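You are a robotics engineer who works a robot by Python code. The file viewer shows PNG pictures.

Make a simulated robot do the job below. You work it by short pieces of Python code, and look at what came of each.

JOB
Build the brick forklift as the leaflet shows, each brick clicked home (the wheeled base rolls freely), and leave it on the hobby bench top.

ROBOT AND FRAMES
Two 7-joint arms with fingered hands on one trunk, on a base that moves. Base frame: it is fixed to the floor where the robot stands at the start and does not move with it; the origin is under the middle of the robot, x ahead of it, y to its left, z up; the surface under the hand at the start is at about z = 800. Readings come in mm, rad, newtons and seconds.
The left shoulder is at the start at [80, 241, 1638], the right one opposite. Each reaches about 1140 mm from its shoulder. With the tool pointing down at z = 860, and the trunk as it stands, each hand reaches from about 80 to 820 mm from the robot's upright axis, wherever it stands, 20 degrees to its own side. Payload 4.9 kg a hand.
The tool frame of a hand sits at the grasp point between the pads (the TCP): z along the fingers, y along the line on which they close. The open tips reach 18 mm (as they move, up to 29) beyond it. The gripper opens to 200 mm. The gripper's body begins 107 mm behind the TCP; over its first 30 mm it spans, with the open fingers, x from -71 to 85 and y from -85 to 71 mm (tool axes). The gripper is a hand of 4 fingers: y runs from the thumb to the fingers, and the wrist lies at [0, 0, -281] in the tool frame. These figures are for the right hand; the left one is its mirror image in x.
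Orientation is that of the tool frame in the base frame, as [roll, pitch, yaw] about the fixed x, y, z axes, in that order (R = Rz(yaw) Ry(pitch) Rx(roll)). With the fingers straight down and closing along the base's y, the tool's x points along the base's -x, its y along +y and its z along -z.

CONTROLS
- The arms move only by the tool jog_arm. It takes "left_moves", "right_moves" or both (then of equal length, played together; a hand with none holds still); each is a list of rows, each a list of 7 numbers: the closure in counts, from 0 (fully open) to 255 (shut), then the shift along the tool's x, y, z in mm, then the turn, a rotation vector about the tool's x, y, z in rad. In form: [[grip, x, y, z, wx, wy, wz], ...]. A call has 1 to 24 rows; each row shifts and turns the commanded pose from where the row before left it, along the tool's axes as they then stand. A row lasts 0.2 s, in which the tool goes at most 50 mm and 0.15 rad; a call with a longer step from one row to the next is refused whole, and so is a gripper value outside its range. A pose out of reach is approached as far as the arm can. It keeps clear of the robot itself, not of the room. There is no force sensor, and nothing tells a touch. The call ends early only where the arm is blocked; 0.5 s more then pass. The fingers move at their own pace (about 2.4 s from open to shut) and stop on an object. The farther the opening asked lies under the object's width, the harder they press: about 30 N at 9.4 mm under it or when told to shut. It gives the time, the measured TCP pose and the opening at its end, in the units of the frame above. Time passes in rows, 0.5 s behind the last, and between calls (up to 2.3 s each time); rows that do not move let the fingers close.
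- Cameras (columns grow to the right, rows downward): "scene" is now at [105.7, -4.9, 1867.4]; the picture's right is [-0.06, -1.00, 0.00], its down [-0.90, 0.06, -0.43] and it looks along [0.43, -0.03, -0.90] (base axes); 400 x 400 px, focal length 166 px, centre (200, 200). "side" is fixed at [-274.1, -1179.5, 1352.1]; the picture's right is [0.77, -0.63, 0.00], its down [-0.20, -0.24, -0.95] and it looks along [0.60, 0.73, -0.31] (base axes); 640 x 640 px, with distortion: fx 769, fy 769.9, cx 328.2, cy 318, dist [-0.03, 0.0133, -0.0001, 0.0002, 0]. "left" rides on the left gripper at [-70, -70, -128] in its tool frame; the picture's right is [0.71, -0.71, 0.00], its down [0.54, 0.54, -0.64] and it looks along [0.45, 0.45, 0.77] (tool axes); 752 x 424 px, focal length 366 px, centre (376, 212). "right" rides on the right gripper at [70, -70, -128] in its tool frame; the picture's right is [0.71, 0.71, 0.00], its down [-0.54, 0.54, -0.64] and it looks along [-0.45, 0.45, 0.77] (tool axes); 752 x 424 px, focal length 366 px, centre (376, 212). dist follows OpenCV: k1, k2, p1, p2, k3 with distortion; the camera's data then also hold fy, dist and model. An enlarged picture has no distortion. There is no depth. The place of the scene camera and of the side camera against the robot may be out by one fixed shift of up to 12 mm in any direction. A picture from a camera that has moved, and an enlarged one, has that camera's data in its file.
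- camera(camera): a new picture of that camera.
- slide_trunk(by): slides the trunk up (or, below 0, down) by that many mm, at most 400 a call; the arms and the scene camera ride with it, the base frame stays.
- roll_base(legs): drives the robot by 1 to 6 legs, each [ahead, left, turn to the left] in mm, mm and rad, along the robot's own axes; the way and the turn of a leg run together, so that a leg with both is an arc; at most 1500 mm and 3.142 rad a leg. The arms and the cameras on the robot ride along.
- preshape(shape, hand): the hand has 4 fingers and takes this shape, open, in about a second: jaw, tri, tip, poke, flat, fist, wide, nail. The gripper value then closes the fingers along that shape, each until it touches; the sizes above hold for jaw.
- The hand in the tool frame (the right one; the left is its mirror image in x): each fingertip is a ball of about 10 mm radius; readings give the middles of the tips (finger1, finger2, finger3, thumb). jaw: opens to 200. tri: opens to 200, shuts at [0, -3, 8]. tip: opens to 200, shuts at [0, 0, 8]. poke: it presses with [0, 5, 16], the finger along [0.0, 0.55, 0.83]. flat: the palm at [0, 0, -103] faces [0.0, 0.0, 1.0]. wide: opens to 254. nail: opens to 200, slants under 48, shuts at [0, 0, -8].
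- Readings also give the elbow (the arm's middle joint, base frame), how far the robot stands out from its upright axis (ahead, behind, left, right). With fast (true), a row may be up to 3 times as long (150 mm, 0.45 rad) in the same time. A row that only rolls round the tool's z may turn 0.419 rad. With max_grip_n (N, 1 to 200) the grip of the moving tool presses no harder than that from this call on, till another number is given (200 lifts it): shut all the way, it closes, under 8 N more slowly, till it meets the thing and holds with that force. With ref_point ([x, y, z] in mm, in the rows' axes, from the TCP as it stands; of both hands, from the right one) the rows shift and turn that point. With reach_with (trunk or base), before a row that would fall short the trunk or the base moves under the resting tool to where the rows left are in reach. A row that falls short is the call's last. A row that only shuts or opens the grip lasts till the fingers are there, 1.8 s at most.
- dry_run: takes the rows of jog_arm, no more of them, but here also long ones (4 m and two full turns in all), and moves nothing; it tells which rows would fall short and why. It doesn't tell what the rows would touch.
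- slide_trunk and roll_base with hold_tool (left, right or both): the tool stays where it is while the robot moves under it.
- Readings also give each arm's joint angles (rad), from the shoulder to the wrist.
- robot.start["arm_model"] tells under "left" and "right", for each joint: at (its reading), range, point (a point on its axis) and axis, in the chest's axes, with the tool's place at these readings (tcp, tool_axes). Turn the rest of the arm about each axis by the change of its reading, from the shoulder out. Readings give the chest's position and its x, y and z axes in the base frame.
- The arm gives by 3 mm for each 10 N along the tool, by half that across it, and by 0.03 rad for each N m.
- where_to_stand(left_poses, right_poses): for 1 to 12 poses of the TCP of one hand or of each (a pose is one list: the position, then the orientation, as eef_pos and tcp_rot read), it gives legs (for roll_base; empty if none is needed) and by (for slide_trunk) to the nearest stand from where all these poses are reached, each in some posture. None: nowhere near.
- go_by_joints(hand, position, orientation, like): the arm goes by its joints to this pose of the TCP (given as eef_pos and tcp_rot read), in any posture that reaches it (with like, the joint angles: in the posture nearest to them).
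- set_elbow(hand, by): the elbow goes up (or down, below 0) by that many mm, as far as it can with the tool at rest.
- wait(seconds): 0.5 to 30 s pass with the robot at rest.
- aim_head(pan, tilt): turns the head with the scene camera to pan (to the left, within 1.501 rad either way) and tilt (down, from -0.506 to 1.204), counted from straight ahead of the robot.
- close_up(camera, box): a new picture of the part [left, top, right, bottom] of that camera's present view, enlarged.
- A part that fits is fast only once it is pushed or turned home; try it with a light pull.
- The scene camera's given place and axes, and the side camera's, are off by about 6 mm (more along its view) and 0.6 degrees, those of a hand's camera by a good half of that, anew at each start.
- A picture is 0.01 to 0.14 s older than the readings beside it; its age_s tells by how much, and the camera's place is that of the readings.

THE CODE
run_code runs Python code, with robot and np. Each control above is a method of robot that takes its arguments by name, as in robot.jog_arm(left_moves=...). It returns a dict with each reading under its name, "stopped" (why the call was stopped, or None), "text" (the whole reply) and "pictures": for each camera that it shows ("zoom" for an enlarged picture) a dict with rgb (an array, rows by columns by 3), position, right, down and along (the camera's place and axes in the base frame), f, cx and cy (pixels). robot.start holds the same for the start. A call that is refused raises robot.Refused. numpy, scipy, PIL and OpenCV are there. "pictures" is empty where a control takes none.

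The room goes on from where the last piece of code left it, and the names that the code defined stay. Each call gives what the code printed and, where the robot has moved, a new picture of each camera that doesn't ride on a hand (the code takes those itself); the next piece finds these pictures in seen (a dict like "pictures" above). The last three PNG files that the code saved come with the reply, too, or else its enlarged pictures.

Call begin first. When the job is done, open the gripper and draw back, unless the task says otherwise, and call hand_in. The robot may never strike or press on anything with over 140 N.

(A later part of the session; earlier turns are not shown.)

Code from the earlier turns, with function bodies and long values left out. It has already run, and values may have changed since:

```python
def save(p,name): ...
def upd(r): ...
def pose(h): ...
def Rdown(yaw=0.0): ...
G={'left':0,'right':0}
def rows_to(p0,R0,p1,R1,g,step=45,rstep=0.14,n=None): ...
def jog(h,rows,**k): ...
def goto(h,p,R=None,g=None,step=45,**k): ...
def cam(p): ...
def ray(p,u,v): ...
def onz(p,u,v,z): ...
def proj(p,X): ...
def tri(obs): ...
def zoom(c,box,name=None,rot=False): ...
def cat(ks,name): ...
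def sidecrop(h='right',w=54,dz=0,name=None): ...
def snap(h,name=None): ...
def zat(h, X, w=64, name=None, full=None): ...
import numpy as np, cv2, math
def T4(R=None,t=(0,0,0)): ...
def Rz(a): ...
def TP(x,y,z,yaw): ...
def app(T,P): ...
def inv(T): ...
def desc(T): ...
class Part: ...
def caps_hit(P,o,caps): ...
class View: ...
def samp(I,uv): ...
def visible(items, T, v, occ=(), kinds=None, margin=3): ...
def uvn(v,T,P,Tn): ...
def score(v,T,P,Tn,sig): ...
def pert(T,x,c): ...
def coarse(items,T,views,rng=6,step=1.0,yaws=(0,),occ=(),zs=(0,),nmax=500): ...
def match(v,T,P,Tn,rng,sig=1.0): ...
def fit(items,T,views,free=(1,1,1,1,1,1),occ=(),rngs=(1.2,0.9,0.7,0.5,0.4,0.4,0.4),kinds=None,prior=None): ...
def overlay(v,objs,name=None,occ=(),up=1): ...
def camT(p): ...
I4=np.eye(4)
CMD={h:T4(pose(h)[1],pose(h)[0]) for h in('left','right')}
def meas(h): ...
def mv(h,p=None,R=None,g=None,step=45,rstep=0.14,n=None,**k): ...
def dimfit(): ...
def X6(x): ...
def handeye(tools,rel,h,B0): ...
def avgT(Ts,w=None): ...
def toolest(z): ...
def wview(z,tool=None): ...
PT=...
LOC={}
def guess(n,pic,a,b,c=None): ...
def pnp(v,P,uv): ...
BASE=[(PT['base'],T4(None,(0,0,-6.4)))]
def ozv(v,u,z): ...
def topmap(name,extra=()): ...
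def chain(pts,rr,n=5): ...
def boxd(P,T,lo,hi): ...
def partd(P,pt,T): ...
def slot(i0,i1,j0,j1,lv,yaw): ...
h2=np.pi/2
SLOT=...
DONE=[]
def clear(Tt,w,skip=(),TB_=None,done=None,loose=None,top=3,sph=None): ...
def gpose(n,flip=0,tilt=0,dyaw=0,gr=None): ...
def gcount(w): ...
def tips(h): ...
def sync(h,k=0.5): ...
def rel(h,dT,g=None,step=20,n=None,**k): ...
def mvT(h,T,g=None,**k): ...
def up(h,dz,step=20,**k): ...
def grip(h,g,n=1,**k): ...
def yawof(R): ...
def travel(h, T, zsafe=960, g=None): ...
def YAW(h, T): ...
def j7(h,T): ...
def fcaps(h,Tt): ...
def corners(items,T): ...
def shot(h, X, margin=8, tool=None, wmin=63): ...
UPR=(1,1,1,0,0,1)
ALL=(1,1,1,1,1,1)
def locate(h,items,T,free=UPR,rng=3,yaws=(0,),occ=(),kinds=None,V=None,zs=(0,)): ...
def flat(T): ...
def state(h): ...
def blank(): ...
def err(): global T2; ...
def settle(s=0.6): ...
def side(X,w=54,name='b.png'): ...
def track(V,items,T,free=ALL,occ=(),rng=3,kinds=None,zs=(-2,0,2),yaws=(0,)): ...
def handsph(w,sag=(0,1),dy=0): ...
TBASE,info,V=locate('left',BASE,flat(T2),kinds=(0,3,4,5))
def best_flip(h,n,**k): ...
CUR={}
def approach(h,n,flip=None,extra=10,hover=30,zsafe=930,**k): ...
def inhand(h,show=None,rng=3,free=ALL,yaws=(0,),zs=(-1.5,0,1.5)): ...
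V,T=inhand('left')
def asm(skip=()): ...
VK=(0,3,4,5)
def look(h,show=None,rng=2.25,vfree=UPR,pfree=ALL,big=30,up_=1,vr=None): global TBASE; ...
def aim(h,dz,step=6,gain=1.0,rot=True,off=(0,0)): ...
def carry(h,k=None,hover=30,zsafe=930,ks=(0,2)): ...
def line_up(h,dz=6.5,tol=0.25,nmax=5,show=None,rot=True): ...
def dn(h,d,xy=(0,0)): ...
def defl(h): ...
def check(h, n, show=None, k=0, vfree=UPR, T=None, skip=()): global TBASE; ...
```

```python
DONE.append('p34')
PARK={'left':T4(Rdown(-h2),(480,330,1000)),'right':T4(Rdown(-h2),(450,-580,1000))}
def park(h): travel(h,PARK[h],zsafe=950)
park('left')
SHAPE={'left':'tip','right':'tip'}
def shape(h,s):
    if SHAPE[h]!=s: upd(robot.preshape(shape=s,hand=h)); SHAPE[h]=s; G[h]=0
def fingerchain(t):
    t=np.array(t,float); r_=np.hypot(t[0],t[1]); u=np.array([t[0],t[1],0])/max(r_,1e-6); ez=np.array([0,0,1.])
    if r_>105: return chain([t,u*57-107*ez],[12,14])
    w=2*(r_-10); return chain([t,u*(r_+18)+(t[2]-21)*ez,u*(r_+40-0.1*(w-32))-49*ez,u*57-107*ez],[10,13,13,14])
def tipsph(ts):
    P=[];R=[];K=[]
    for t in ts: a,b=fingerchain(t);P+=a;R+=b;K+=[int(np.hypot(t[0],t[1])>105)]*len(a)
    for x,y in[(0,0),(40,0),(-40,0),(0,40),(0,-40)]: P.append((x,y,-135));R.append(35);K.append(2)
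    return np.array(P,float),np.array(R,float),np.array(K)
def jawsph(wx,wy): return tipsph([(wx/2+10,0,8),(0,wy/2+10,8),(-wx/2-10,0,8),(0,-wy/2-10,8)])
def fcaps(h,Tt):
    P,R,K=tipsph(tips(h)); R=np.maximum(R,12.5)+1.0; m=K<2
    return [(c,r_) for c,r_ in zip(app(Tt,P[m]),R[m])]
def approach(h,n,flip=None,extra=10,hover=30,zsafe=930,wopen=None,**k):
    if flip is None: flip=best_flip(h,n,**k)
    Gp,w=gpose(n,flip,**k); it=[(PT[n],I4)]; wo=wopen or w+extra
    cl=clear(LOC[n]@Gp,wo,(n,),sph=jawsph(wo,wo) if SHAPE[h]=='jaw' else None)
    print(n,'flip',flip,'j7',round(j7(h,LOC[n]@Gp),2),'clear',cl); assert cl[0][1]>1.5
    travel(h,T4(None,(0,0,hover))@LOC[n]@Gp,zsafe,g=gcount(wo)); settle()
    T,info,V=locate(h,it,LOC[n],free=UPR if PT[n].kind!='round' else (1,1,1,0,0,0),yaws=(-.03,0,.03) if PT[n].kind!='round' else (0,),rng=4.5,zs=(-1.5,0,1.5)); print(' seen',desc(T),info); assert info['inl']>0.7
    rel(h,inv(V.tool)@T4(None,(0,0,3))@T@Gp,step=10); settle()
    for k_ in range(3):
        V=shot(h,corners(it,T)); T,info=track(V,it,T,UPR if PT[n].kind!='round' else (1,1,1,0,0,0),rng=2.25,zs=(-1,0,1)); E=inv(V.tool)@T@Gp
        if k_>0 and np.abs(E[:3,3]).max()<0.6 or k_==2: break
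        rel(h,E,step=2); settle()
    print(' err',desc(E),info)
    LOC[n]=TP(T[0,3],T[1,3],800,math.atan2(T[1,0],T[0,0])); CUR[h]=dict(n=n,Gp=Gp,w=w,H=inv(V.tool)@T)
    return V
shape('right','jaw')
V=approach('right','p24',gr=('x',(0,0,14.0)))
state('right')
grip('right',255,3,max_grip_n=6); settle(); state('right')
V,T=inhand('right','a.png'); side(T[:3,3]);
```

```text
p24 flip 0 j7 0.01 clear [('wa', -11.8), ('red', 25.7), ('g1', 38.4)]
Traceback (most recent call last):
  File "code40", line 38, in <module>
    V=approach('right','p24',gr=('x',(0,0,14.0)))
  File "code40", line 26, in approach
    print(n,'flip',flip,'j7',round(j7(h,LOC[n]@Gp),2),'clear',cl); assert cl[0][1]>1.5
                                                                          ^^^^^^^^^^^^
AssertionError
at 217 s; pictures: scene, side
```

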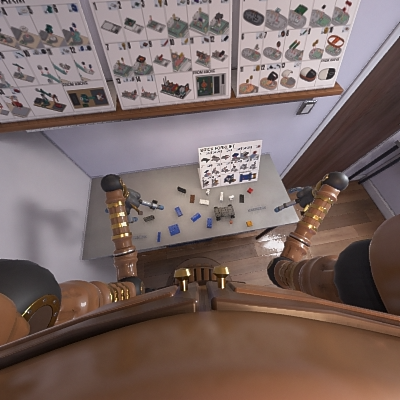

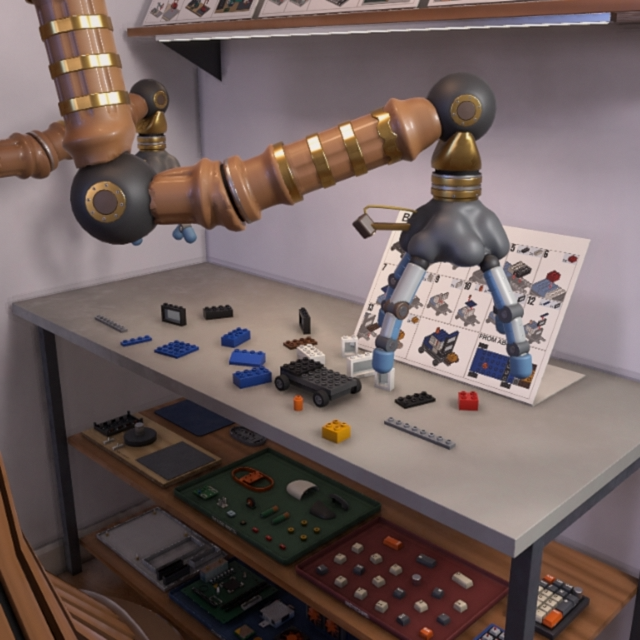

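```python
for ax,xs in(('y',(0,-8,-16,-24)),('x',(0,))):
  for x in xs:
    out=[]
    for t in(0,-0.05,-0.1):
      for dy in(0,-0.15,0.15):
        Gp,w=gpose('p24',0,tilt=t,dyaw=dy,gr=(ax,(x,0,14.5))); c=clear(LOC['p24']@Gp,w+9,('p24',),sph=handsph(w+9,sag=(0,)),top=1)[0]; out.append((c[1],c[0],t,dy))
    print(ax,x,sorted(out)[::-1][:3],out[0])
```

```text
y 0 [(2.2, 'wa', -0.1, -0.15), (2.1, 'leaf', -0.05, -0.15), (-1.3, 'wa', -0.1, 0)] (-8.7, 'leaf', 0, 0)
y -8 [(0.3, 'wa', 0, -0.15), (-0.4, 'wa', -0.05, -0.15), (-0.9, 'wa', -0.1, 0.15)] (-3.4, 'wa', 0, 0)
y -16 [(3.8, 'wa', -0.05, 0.15), (1.5, 'yellow', -0.1, 0.15), (1.3, 'leaf', 0, 0.15)] (-3.0, 'wa', 0, 0)
y -24 [(5.3, 'yellow', 0, 0.15), (4.7, 'wa', -0.1, 0), (3.5, 'wa', -0.05, 0)] (2.4, 'wa', 0, 0)
x 0 [(-10.0, 'w4', 0, -0.15), (-10.3, 'w4', -0.1, -0.15), (-10.4, 'w4', -0.05, -0.15)] (-15.9, 'w4', 0, 0)
at 217 s; pictures: none, as the robot has not moved
```

```python
n='p24'; Tt=LOC[n]@T4(Rdown(-h2+np.pi/4),(0,0,10.6+19.5))
print(clear(Tt,0,(n,),sph=jawsph(6,6)))
travel('right',T4(None,(0,0,12))@Tt,930,g=gcount(8)); settle(); state('right')
V=shot('right',corners([(PT[n],I4)],LOC[n])); overlay(V,[([(PT[n],I4)],LOC[n])],'a.png')
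for k in range(8):
    up('right',-2 if k else -8,step=2); settle(); print(round(CMD['right'][2,3],1),round(V.tool[2,3]*0+meas('right')[2,3],1))
    if defl('right')>2.2: break
side(LOC[n][:3,3]);
```

```text
[('wa', 26.4), ('red', 34.8), ('wheel', 47.8)]
right cmd [ 608.43 -331.79  841.95] meas-cmd [ 0.45  0.9   0.15 -0.07 -0.11  0.01] open 11.3 [[7.9, -1.4, 5.5], [0.1, 9.8, 6.8], [-7.5, -1.4, 5.0], [-0.2, -11.3, 5.9]]
834.0 833.6
832.0 830.6
830.0 830.0
828.0 829.8
826.0 831.4
at 226 s; pictures: scene, side, a.png, b.png
```

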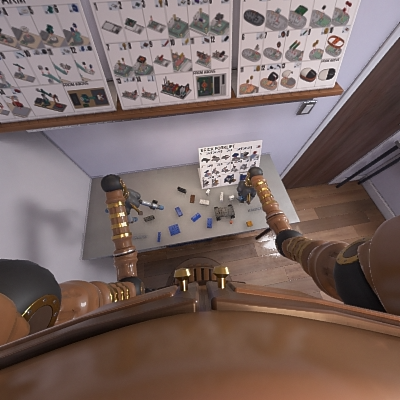

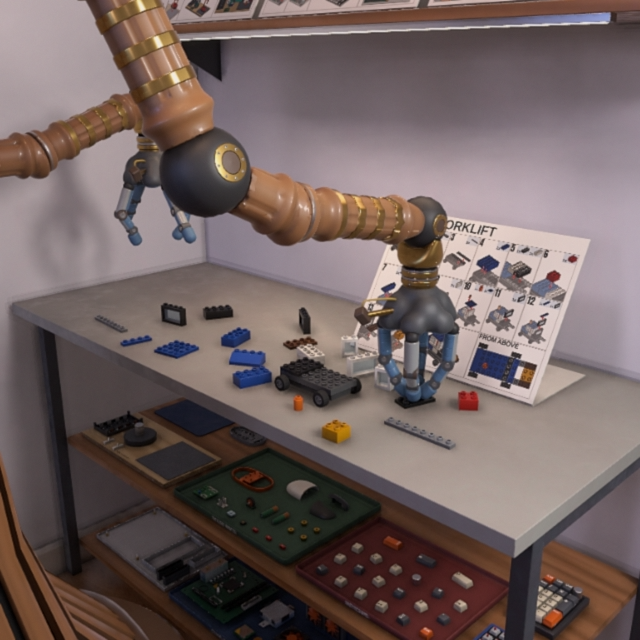

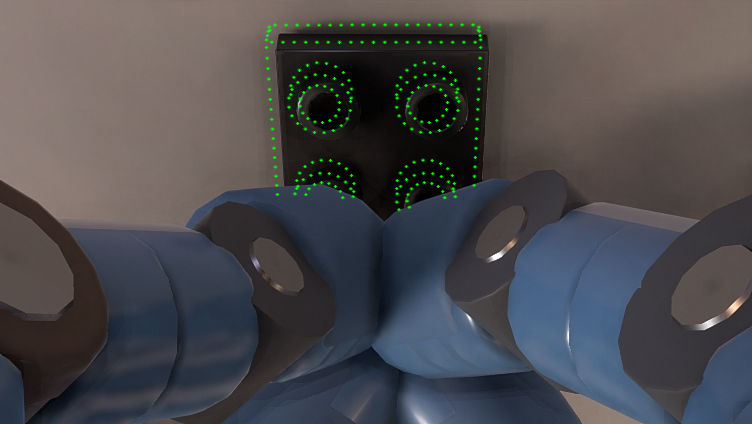

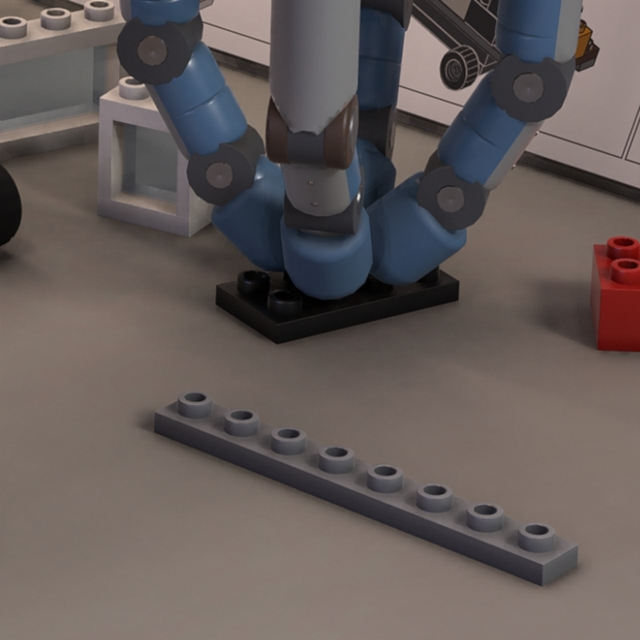

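```python
up('right',2.0,step=2)
mv('right',CMD['right'][:3,3]+[-40,-2,0],step=4); settle(); state('right')
up('right',110,step=15); shape('right','tip'); settle()
T,info,V=locate('right',[(PT[n],I4)],T4(None,(-40,-2,0))@LOC[n],rng=9,yaws=np.radians([-6,-3,0,3,6]),zs=(0,)); print(desc(T),info)
LOC[n]=TP(T[0,3],T[1,3],800,math.atan2(T[1,0],T[0,0])); overlay(V,[([(PT[n],I4)],T)],'a.png')
Gp,w=gpose('p24',0,gr=('y',(0,0,14.5))); print(clear(LOC[n]@Gp,w+9,(n,)))
```

```text
right cmd [ 568.43 -333.79  827.95] meas-cmd [-1.79 -0.09 -2.35 -0.13 -0.17  0.01] open 9.1 [[13.5, 0.0, 8.1], [-0.6, 14.5, 7.7], [-13.8, -0.3, 8.3], [0.0, -12.9, 8.4]]
[ 576.96 -333.56  799.46    0.      0.    -10.5 ] {'n': 532, 'inl': 0.72, 'rms': 0.61}
[('table', 7.5), ('wa', 10.0), ('yellow', 17.1)]
at 234 s; pictures: scene, side, a.png
```

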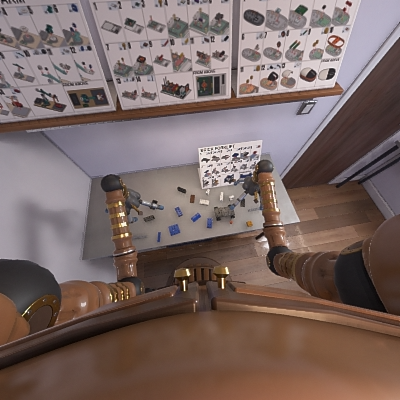

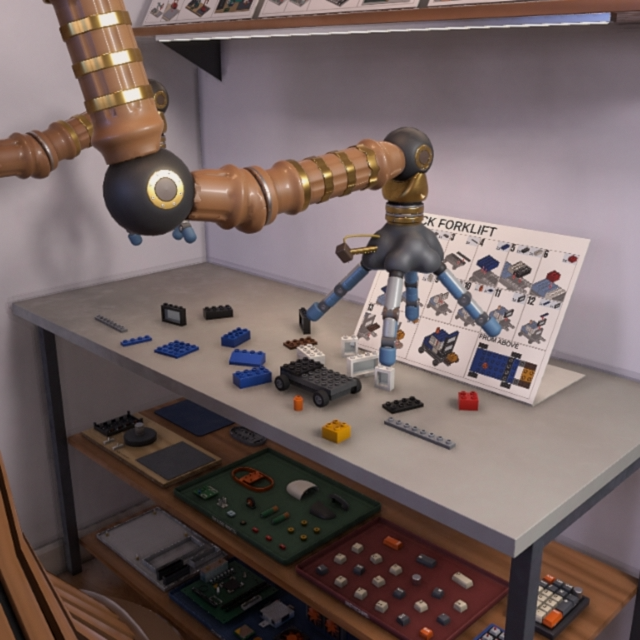

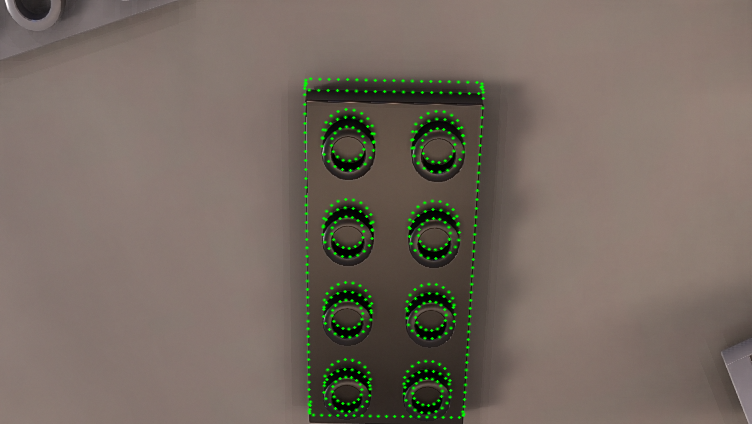

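```python
T,info,V=locate('right',[(PT[n],I4)],T,rng=4.5); print(desc(T),info); LOC[n]=TP(T[0,3],T[1,3],800,math.atan2(T[1,0],T[0,0]))
V=approach('right','p24',gr=('y',(0,0,14.5)),extra=9)
grip('right',255,3,max_grip_n=6); settle(); state('right')
V,T=inhand('right')
for k in range(3):
    up('right',3,step=1.5); settle(); state('right'); V,T=inhand('right','a.png',zs=(-3,-1.5,0,1.5))
side(T[:3,3]);
```

```text
[ 578.72 -333.89  799.53    0.      0.    -10.64] {'n': 532, 'inl': 0.97, 'rms': 0.41}
p24 flip 0 j7 1.57 clear [('table', 7.5), ('wa', 8.6), ('yellow', 17.2)]
 seen [ 577.82 -334.19  799.56    0.      0.    -10.69] {'n': 457, 'inl': 0.91, 'rms': 0.41}
 err [-0.32  0.42 -0.5  -0.29 -0.34  0.05] {'n': 541, 'inl': 0.9, 'rms': 0.44}
right cmd [ 577.95 -334.33  821.6 ] meas-cmd [-0.39  0.31 -1.3   0.06 -0.   -0.23] open 17.3 [[124.1, 0.4, 1.6], [0.0, 17.8, 7.2], [-125.7, -0.3, 2.7], [-0.2, -14.8, 7.5]]
 in hand [-0.13 -0.28  0.55 -0.33 -0.35 -0.05] world [ 579.33 -333.53  800.1    -0.     -0.05  -10.57] {'n': 332, 'inl': 0.89, 'rms': 0.43}
right cmd [ 577.95 -334.33  824.6 ] meas-cmd [-1.07 -1.09 -0.6   0.17 -0.06 -0.23] open 17.3 [[124.1, 0.4, 1.6], [0.2, 16.9, 6.8], [-125.7, -0.3, 2.7], [-0.2, -14.8, 7.5]]
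 in hand [-0.19 -1.74  1.42 -4.02 -0.34 -0.5 ] world [ 578.91 -334.99  801.3     3.63   -0.05  -10.11] {'n': 326, 'inl': 0.89, 'rms': 0.37}
right cmd [ 577.95 -334.33  827.6 ] meas-cmd [-0.63 -0.46 -3.1   0.11 -0.06 -0.23] open 0.0 [[146.1, 0.2, -13.0], [-0.2, 10.2, 9.1], [-144.6, 0.9, -12.5], [-0.5, -7.4, 9.4]]
 in hand [ 2.76 -6.04  0.66 -1.68 -0.45 -1.16] world [ 575.35 -339.29  807.99    1.37   -0.17   -9.45] {'n': 274, 'inl': 0.53, 'rms': 0.57}
right cmd [ 577.95 -334.33  830.6 ] meas-cmd [-2.15 -1.39 -0.11  0.11 -0.06 -0.23] open 0.0 [[115.9, 0.0, 6.2], [-0.6, 9.5, 8.0], [-118.0, -0.7, 4.6], [0.4, -6.9, 8.1]]
 in hand [ 5.06 -5.79 -1.54  0.66 -0.23 -1.25] world [ 573.74 -340.05  810.25   -0.96    0.11   -9.38] {'n': 286, 'inl': 0.54, 'rms': 0.56}
at 248 s; pictures: scene, side, a.png, b.png
```

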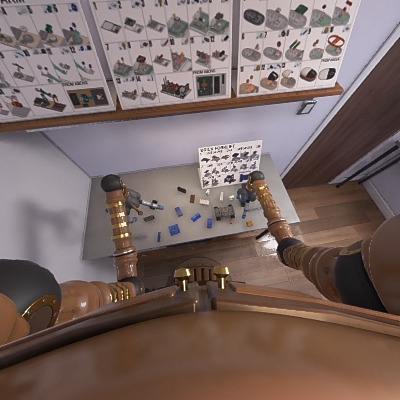

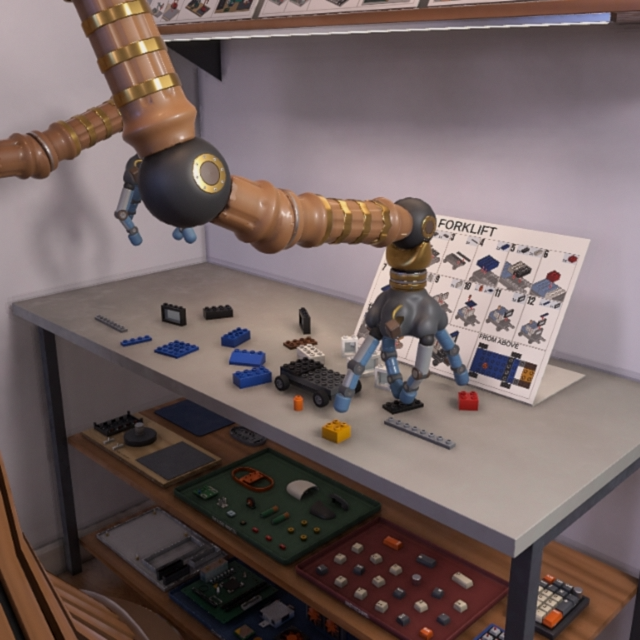

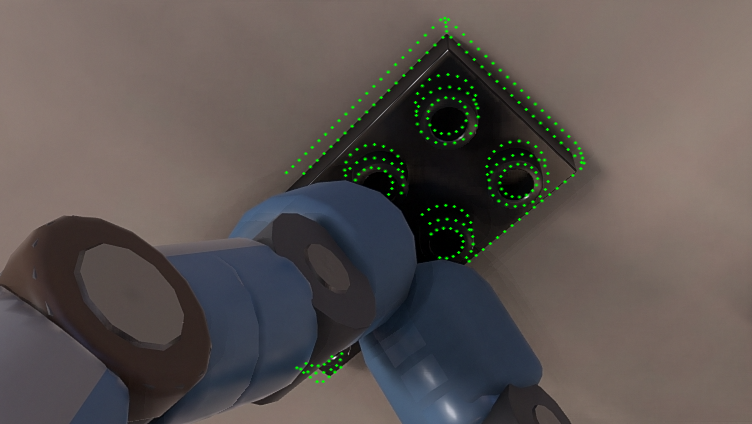

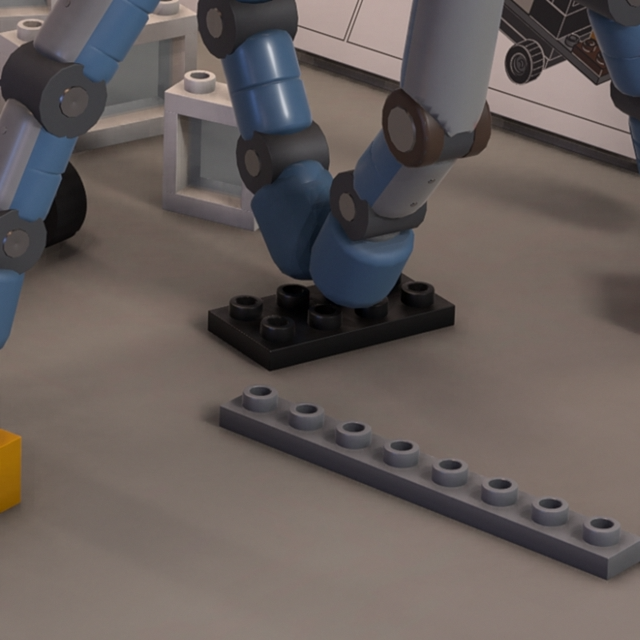

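```python
grip('right',gcount(42),1); up('right',40,step=10); shape('right','nail'); grip('right',gcount(43),3); settle(); state('right')
T,info,V=locate('right',[(PT[n],I4)],LOC[n],rng=6,yaws=np.radians([-4,-2,0,2,4])); print(desc(T),info); LOC[n]=TP(T[0,3],T[1,3],800,math.atan2(T[1,0],T[0,0]))
Gp=T4(Rdown(0),(0,0,8.0)); it=[(PT[n],I4)]
print(clear(LOC[n]@T4(Rdown(0),(0,0,2.0)),0,(n,),sph=tipsph(tips('right'))))
rel('right',inv(V.tool)@T@Gp,step=8); settle()
for k in range(6):
    V=shot('right',corners(it,T)); T,info=track(V,it,T,UPR,rng=2.25,zs=(-1,0,1)); print(desc(inv(T)@V.tool),round(CMD['right'][2,3],1),info['inl'],tips('right')[:,2])
    if defl('right')>2.5: break
    up('right',-1.5); settle()
overlay(V,[(it,T)],'a.png'); side(T[:3,3]);
```

```text
right cmd [ 577.95 -334.33  870.6 ] meas-cmd [ 0.19 -1.43 -1.49  0.11 -0.06 -0.23] open 41.8 [[138.0, -0.3, -5.4], [0.6, 31.2, -8.4], [-146.1, -0.5, -13.2], [-0.4, -31.7, -8.0]]
[ 578.63 -335.38  800.66    0.      0.     -9.26] {'n': 480, 'inl': 0.95, 'rms': 0.41}
[('table', -4.6), ('wa', 6.4), ('leaf', 7.0)]
[  0.21  -0.75   7.47 179.8   -0.2  179.81] 806.8 0.88 [-11.4  -8.4 -13.2  -8. ]
[  0.31   0.09   5.48 179.76  -0.17 179.76] 805.3 0.88 [-11.4  -8.4 -13.2  -8. ]
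[  0.46  -0.12   4.59 179.81  -0.19 179.77] 803.8 0.91 [-11.4  -8.4 -13.2  -8. ]
[  0.63  -0.25   2.54 179.79  -0.18 179.77] 802.3 0.89 [-11.4  -8.4 -13.2  -8. ]
[  0.72  -0.3    1.36 179.78  -0.16 179.75] 800.8 0.88 [-11.4  -8.4 -13.2  -8. ]
[  0.8   -0.7    1.47 179.88  -0.13 179.73] 799.3 0.9 [-11.4  -8.5 -13.2  -8. ]
at 265 s; pictures: scene, side, a.png, b.png
```

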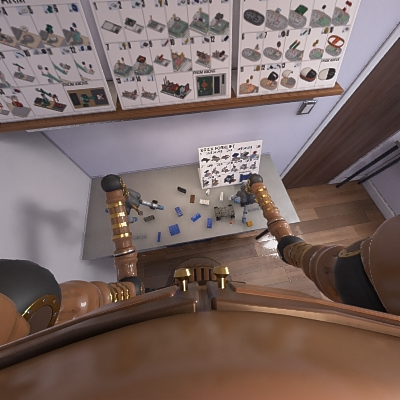

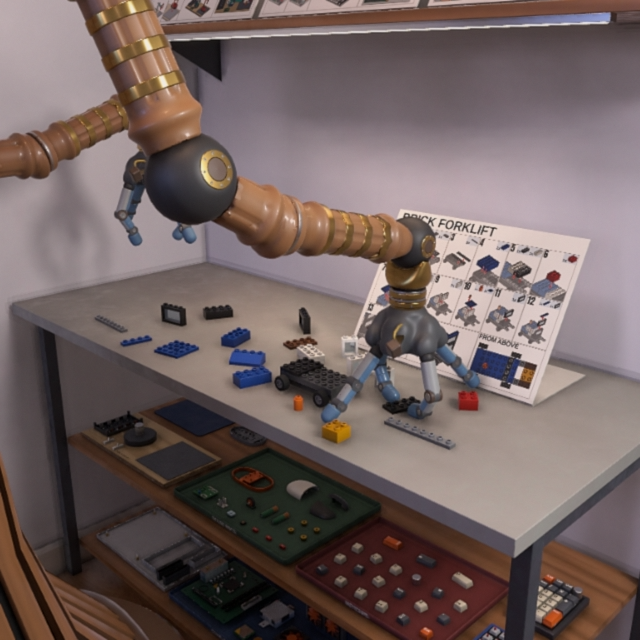

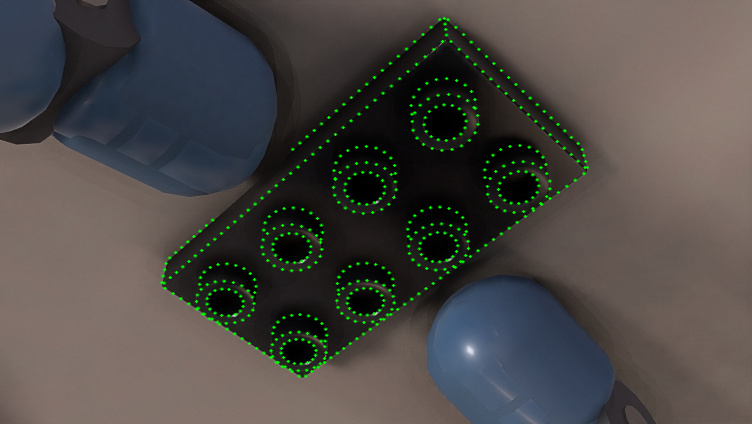

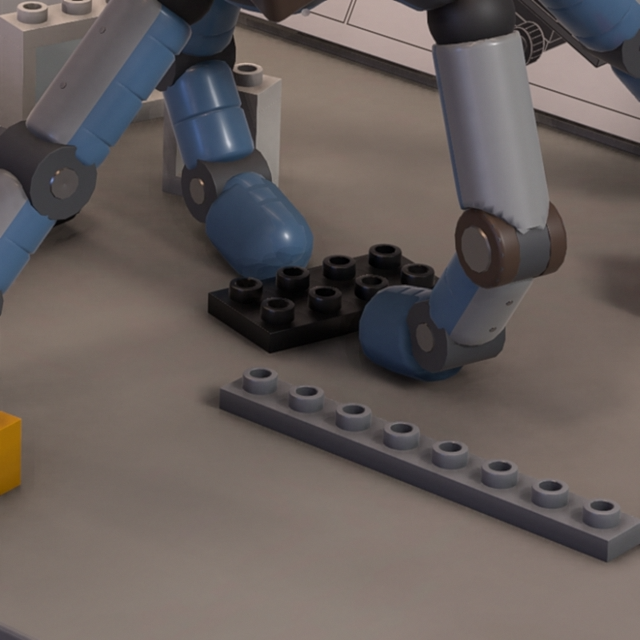

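```python
up('right',2.3); settle()
V=shot('right',corners(it,T)); T,info=track(V,it,T,UPR,rng=2.25,zs=(-1,0,1)); print(desc(inv(T)@V.tool))
CUR['right']=dict(n=n,Gp=T4(Rdown(0),(0,0,2.0)),w=31.5,H=inv(V.tool)@T)
grip('right',255,3,max_grip_n=5); settle(); state('right'); V,T=inhand('right')
for k in range(3):
    up('right',3,step=1.5); settle(); state('right'); V,T=inhand('right','a.png',zs=(-3,-1.5,0,1.5))
side(T[:3,3]);
```

```text
[  0.83   0.44   1.87 179.81  -0.17 179.75]
right cmd [ 578.62 -335.2   800.14] meas-cmd [ 1.07 -0.38 -3.56 -0.05  0.19 -0.03] open 28.5 [[136.3, -0.3, -4.7], [0.1, 21.4, -9.7], [-136.4, 0.4, -6.1], [0.6, -24.8, -8.6]]
 in hand [ 0.65 -1.53  0.62  0.33 -0.23  0.09] world [ 577.28 -335.99  800.56   -0.08    0.08   -9.59] {'n': 466, 'inl': 0.9, 'rms': 0.42}
right cmd [ 578.62 -335.2   803.14] meas-cmd [-1.13 -0.82 -2.77 -0.05 -0.33 -0.03] open 26.4 [[135.4, -0.2, -4.3], [0.1, 21.4, -9.7], [-130.3, -0.1, -1.9], [0.9, -23.6, -8.0]]
 in hand [ 0.73 -1.62  1.73 -0.8   0.06 -0.2 ] world [ 578.56 -336.71  802.46    1.03   -0.21   -9.29] {'n': 446, 'inl': 0.87, 'rms': 0.41}
right cmd [ 578.62 -335.2   806.14] meas-cmd [-1.12 -1.33 -1.37 -0.1  -0.16 -0.03] open 26.4 [[131.1, 0.2, -0.7], [0.1, 21.4, -9.7], [-128.4, -0.3, -0.6], [0.9, -23.6, -8.0]]
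 in hand [ 0.72 -1.62  1.74 -0.81  0.08 -0.21] world [ 579.53 -337.27  804.34    1.07   -0.03   -9.27] {'n': 446, 'inl': 0.91, 'rms': 0.4}
right cmd [ 578.62 -335.2   809.14] meas-cmd [ 0.71  1.1  -0.86 -0.1  -0.16 -0.03] open 25.0 [[128.5, 0.4, -0.4], [0.0, 21.2, -7.2], [-125.1, 0.1, 2.2], [-0.8, -23.5, -8.2]]
 in hand [ 0.9  -1.4   2.38  2.21  0.05 -0.73] world [ 577.14 -334.96  806.11   -1.99   -0.08   -8.77] {'n': 446, 'inl': 0.89, 'rms': 0.43}
at 272 s; pictures: scene, side, a.png, b.png
```

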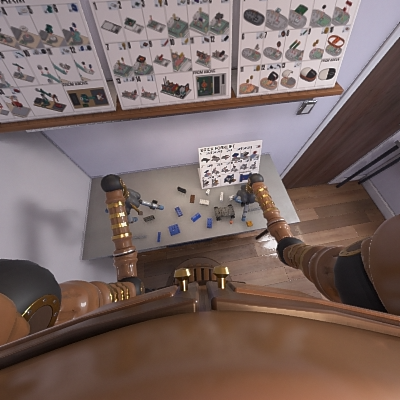

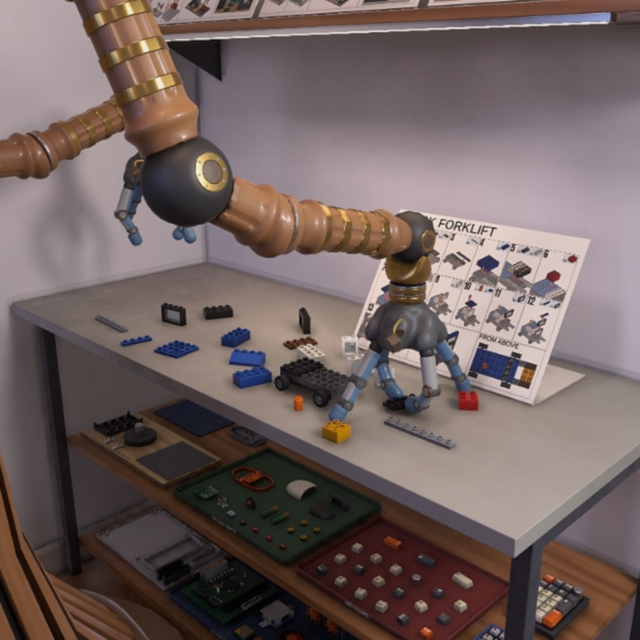

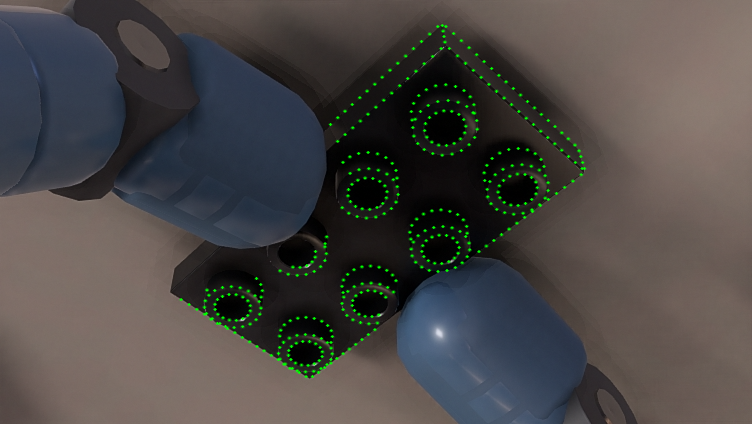

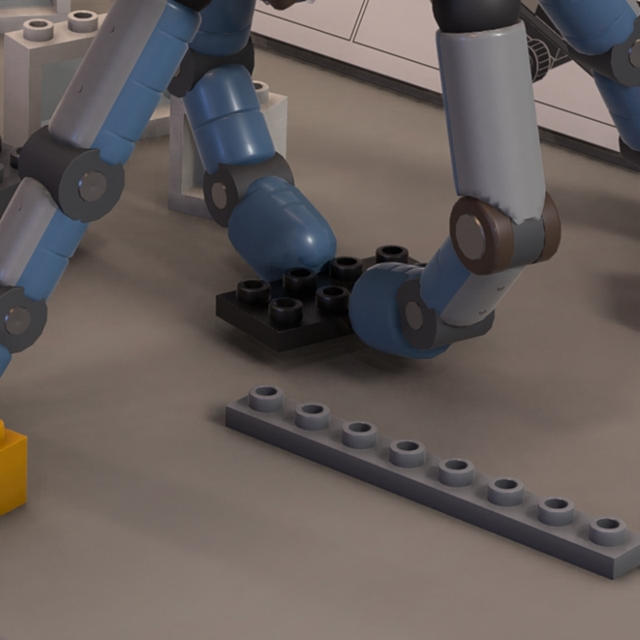

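```python
def shake(h):
    g=G[h]
    rows=[[g,0,0,-10,0,0,0],[g,0,6,0,0,0,0],[g,0,-12,0,0,0,0],[g,0,6,0,0,0,0],[g,6,0,0,0,0,0],[g,-12,0,0,0,0,0],[g,6,0,0,0,0,0],[g,0,0,-20,0,0,0],[g,0,0,20,0,0,0],[g,0,0,10,0,0,0]]
    jog(h,rows); settle()
up('right',6,step=2)
for k in range(3):
    shake('right'); state('right'); V,T=inhand('right','a.png')
```

```text
right cmd [ 578.62 -335.2   815.14] meas-cmd [ 0.94 -0.57  0.54 -0.1  -0.16 -0.03] open 24.5 [[128.9, 0.1, 1.6], [0.0, 21.2, -7.2], [-120.4, 0.0, 4.0], [-0.8, -23.5, -8.2]]
 in hand [ 0.82 -1.35  2.61  1.61  0.02 -0.42] world [ 577.1  -336.56  810.55   -1.4    -0.07   -9.06] {'n': 445, 'inl': 0.88, 'rms': 0.43}
right cmd [ 578.62 -335.2   815.14] meas-cmd [-1.81 -1.83 -0.17 -0.1  -0.16 -0.03] open 23.9 [[128.9, 0.1, 1.6], [0.3, 19.5, -7.9], [-120.2, 0.1, 4.1], [0.6, -24.5, -7.8]]
 in hand [ 1.   -1.89  2.8  -0.17  0.22 -0.76] world [ 579.11 -338.07  810.92    0.36    0.11   -8.75] {'n': 443, 'inl': 0.88, 'rms': 0.4}
right cmd [ 578.62 -335.2   815.14] meas-cmd [ 1.23 -1.83 -0.07 -0.1  -0.16 -0.03] open 23.9 [[128.9, 0.1, 1.6], [1.6, 19.8, -7.6], [-120.2, 0.1, 4.1], [0.6, -24.5, -7.8]]
 in hand [ 1.03 -1.86  2.82 -0.13  0.26 -0.74] world [ 576.96 -337.58  811.04    0.4     0.14   -8.69] {'n': 447, 'inl': 0.9, 'rms': 0.39}
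at 282 s; pictures: scene, side, a.png
```

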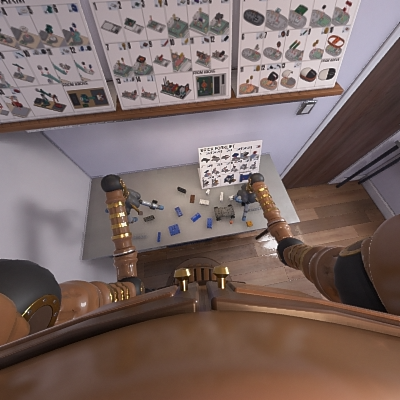

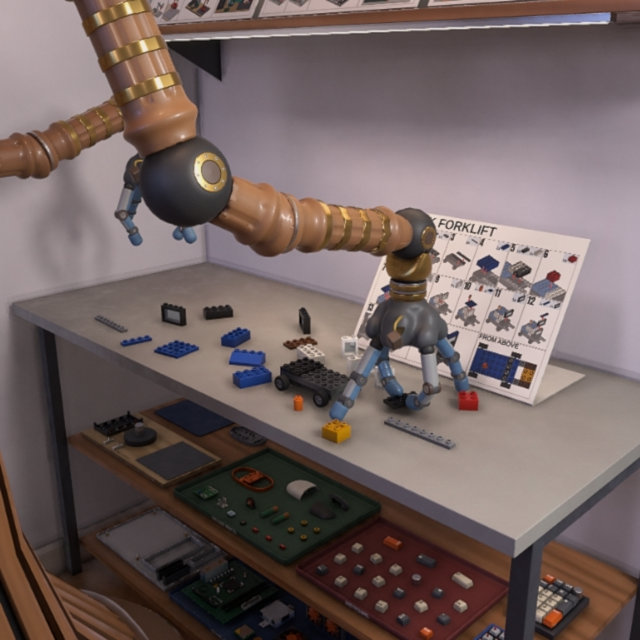

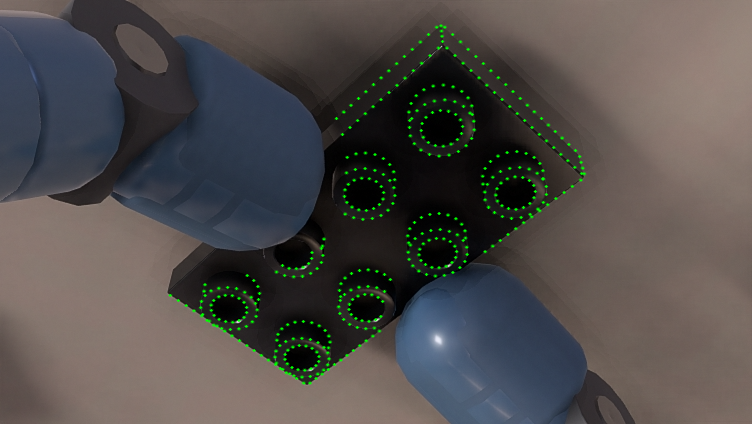

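```python
def fingerchain(t):
    t=np.array(t,float); r_=np.hypot(t[0],t[1]); u=np.array([t[0],t[1],0])/max(r_,1e-6); ez=np.array([0,0,1.])
    if r_>105: return chain([t,u*57-107*ez],[12,14])
    w=2*(r_-10)
    if t[2]<-2: return chain([t,u*(r_+26)+(t[2]-7)*ez,u*(r_+49-0.1*(w-32))-48*ez,u*57-107*ez],[10,12.5,13,14])
    return chain([t,u*(r_+18)+(t[2]-21)*ez,u*(r_+40-0.1*(w-32))-49*ez,u*57-107*ez],[10,13,13,14])
def carry(h,k=None,hover=30,zsafe=930,ks=(0,2),dz=0):
    c=CUR[h]; n=c['n']
    if k is None: k=min((abs(j7(h,TBASE@SLOT[n]@TP(0,0,0,k_*h2)@inv(c['H']))),k_) for k_ in ks)[1]
    c['slot']=SLOT[n]@TP(0,0,0,k*h2); c['k']=k; Tt=flat(TBASE)@c['slot']@inv(c['H'])
    print(n,'k',k,'j7',round(j7(h,Tt),2),'clear',clear(T4(None,(0,0,dz))@Tt,0,(n,),top=4,sph=tipsph(tips(h))))
    travel(h,T4(None,(0,0,hover))@Tt,zsafe); settle()
up('right',25,step=8)
carry('right',zsafe=900,dz=3); E=line_up('right',7,show='a.png',tol=0.35,nmax=4)
side(TBASE[:3,3]);
```

```text
p24 k 0 j7 0.06 clear [('base', 1.2), ('wheel', 10.2), ('V.p34', 14.3), ('g1', 21.5)]
 off [ 2.21  0.26 31.9  -0.78 -0.21  0.06] | hand [ 0.68 -1.13  3.01  0.83  0.11 -0.59] | veh [ 506.77 -193.55  832.72  -83.62] 0.93 0.94 1170
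 off [-0.78 -0.09  6.77 -0.01 -0.12 -0.59] | hand [ 0.56 -1.02  3.19  0.85  0.03 -0.54] | veh [ 507.64 -192.85  832.04  -83.63] 0.9 0.94 1051
 off [-0.28 -0.09  7.1  -0.12 -0.05 -0.05] | hand [ 0.57 -1.02  3.18  0.83  0.07 -0.55] | veh [ 506.64 -192.63  831.96  -83.61] 0.92 0.95 1045
at 290 s; pictures: scene, side, a.png, b.png
```

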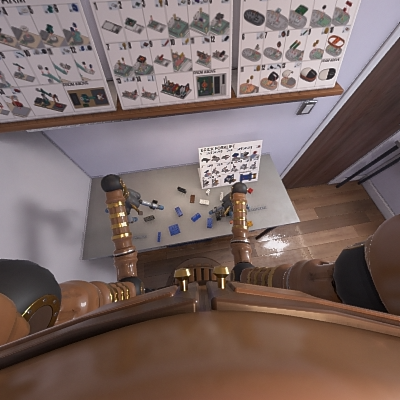

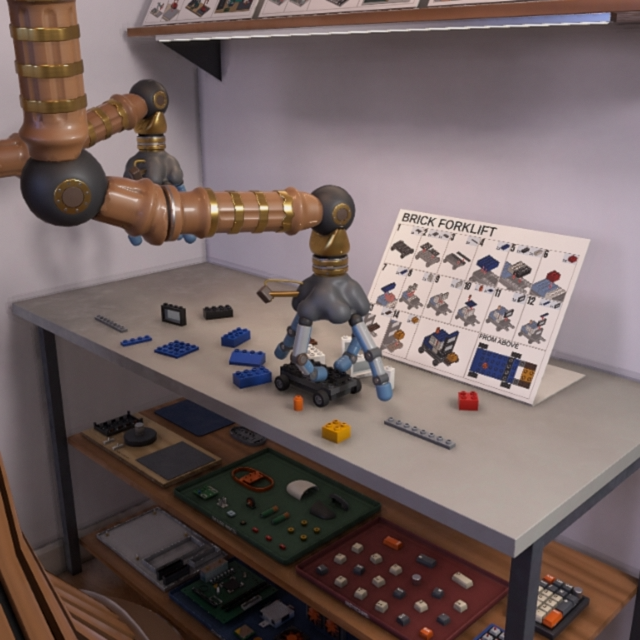

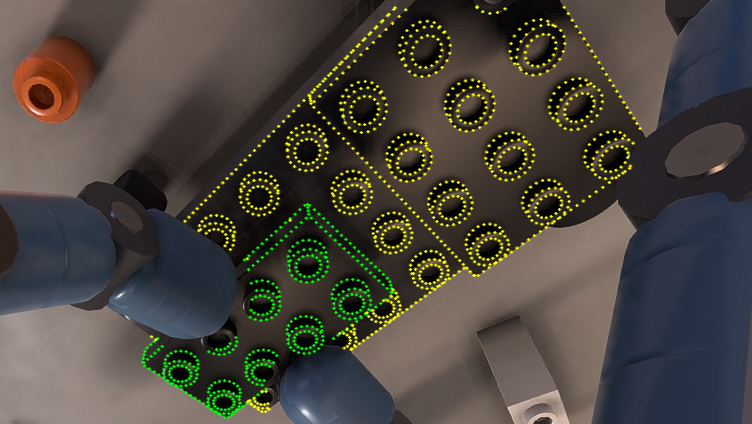

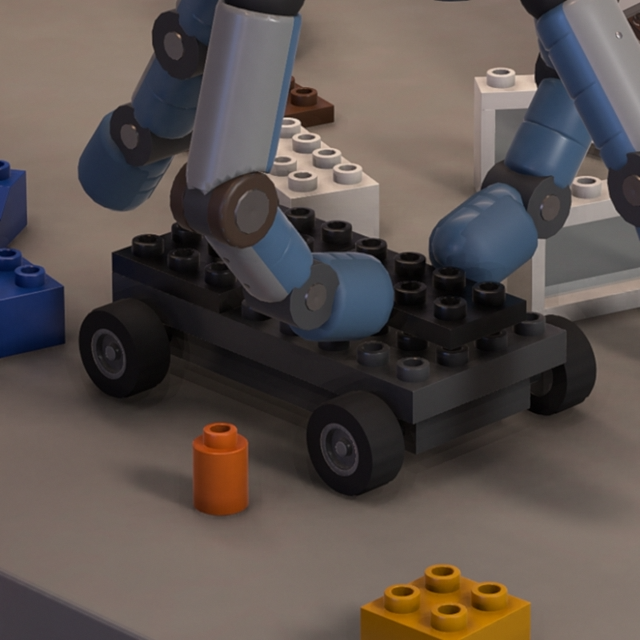

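```python
def engage(h,extra=2.0,show=None):
    # down in small steps, trimming sideways, till the part sits in the studs' lead-in
    E=CUR[h]['E']
    for k in range(9):
        d=desc(E)
        if d[2]<3.9: break
        e=np.where(np.abs(d[:2])>0.2,-0.8*d[:2],0)
        dn(h,1.5 if (np.abs(d[:2]).max()<0.7 or d[2]>6.5) else 0.0,e); E=look(h,show=show)
    if extra: dn(h,extra); E=look(h,show=show)
    return E
E=engage('right',3.0,'a.png'); state('right')
```

```text
off [ 0.53 -0.1   5.09 -0.1  -0.04 -0.06] | hand [ 0.58 -1.03  3.16  0.81  0.08 -0.55] | veh [ 506.99 -192.88  832.59  -83.57] 0.9 0.94 1048
 off [ 0.19  0.22  3.73  2.73 -0.22  0.  ] | hand [ 0.52 -1.67  3.49 -2.   -0.07 -0.34] | veh [ 506.85 -192.18  832.33  -83.84] 0.93 0.94 1063
 off [ 0.26  0.29  2.86  1.37 -0.03 -0.01] | hand [ 0.49 -1.53  3.08 -0.64  0.1  -0.34] | veh [ 507.08 -192.2   832.88  -83.92] 0.95 0.93 1072
right cmd [ 511.1  -226.14  837.77] meas-cmd [ 0.75  0.92 -2.72 -0.02 -0.19  0.37] open 24.4 [[128.9, 0.1, 1.6], [0.5, 19.9, -8.0], [-120.2, 0.1, 4.1], [0.1, -23.7, -6.4]]
at 294 s; pictures: scene, side, a.png
```

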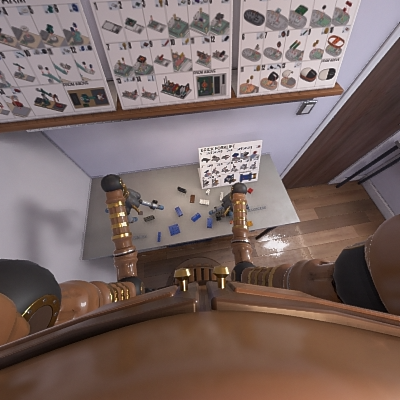

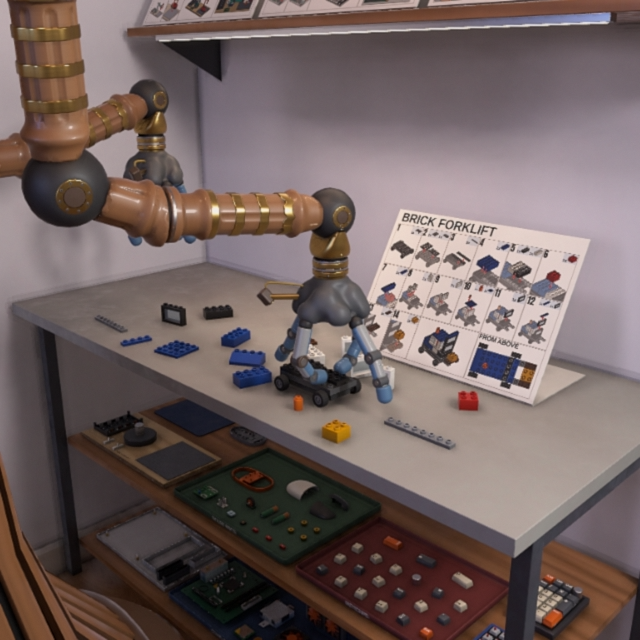

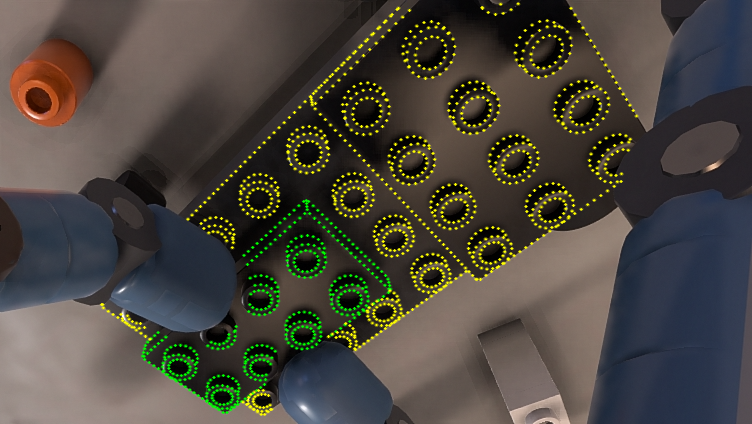

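```python
def release(h,w,lift=25):
    d=defl(h)
    if d>1.5: up(h,d-0.8,step=3); settle()
    grip(h,gcount(w),2); settle(); up(h,lift,step=8); settle()
def vloc(h,rng=6,show=None,skip=(),occ=()):
    global TBASE
    V=shot(h,corners(BASE,TBASE),margin=0); TBASE,info=track(V,asm(skip),flat(TBASE),UPR,rng=rng,zs=(-1.5,0,1.5),kinds=VK,occ=occ)
    if show: overlay(V,[(asm(skip),TBASE)],show)
    return V,info
def press(h,xy,ztop,dmax,yaw=None,shp='jaw',n=None,zsafe=None,hover=14):
    # ztop: height of the stud tops (vehicle frame) where the tips will land
    if SHAPE[h]!=shp:
        up(h,max(0,TBASE[2,3]+ztop+19.5+75-CMD[h][2,3]),step=20); shape(h,shp)
    grip(h,gcount(8 if shp=='jaw' else 4),2)
    yaws=[yaw] if yaw is not None else [np.pi/4+k*h2 for k in range(4)]
    Ls=[T4(Rdown(y),(xy[0],xy[1],ztop+19.5)) for y in yaws]
    L=min(Ls,key=lambda L:abs(j7(h,TBASE@L)-j7(h,CMD[h])*0.7))
    Tt=T4(None,(0,0,hover))@flat(TBASE)@L
    travel(h,Tt,zsafe or Tt[2,3]); settle()
    occ=[(PT[n],TBASE@T4(None,(0,0,3))@SLOT[n])] if n and n not in DONE else ()
    V,info=vloc(h,occ=occ); E=inv(V.tool)@T4(None,(0,0,3))@TBASE@L; print(' press aim',desc(E)[:3],info)
    if info['inl']<0.7 or info['n']<150: E=inv(V.tool)@T4(None,(0,0,3-hover))@Tt; print(' (by readings)')
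    rel(h,E,step=5); settle(); z0=meas(h)[2,3]; c0=CMD[h][2,3]
    up(h,-(3+dmax),step=2); settle()
    sink=z0-meas(h)[2,3]-3; print(' sank',round(sink,1),'defl',round(dmax-sink,1),desc(inv(CMD[h])@meas(h)))
    if sink>1: up(h,-min(sink,4),step=1); settle(); print(' defl',round(defl(h),1))
    up(h,c0-CMD[h][2,3],step=3); up(h,30,step=10); settle()
release('right',42); E=check('right','p24')
press('right',(32,0),6.4+4.2+3,15,n='p24')
grip('right',gcount(70),2); settle(); E=check('right','p24','a.png'); side(TBASE[:3,3]);
```

```text
check p24 [ 0.42  0.45  2.39  0.95 -0.2  -0.11] | veh [ 506.86 -192.87  832.95  -83.91] 0.91 0.93 1204
 press aim [-0.76  0.14 10.78] {'n': 730, 'inl': 0.94, 'rms': 0.38}
 sank 4.5 defl 10.5 [  0.45   2.01 -10.86  -0.39   0.04  -0.32]
 defl 15.2
 check p24 [-0.05  0.05 -0.07  0.03  0.36 -0.01] | veh [ 506.98 -195.17  832.85  -83.82] 0.94 0.95 915
at 321 s; pictures: scene, side, a.png, b.png
```

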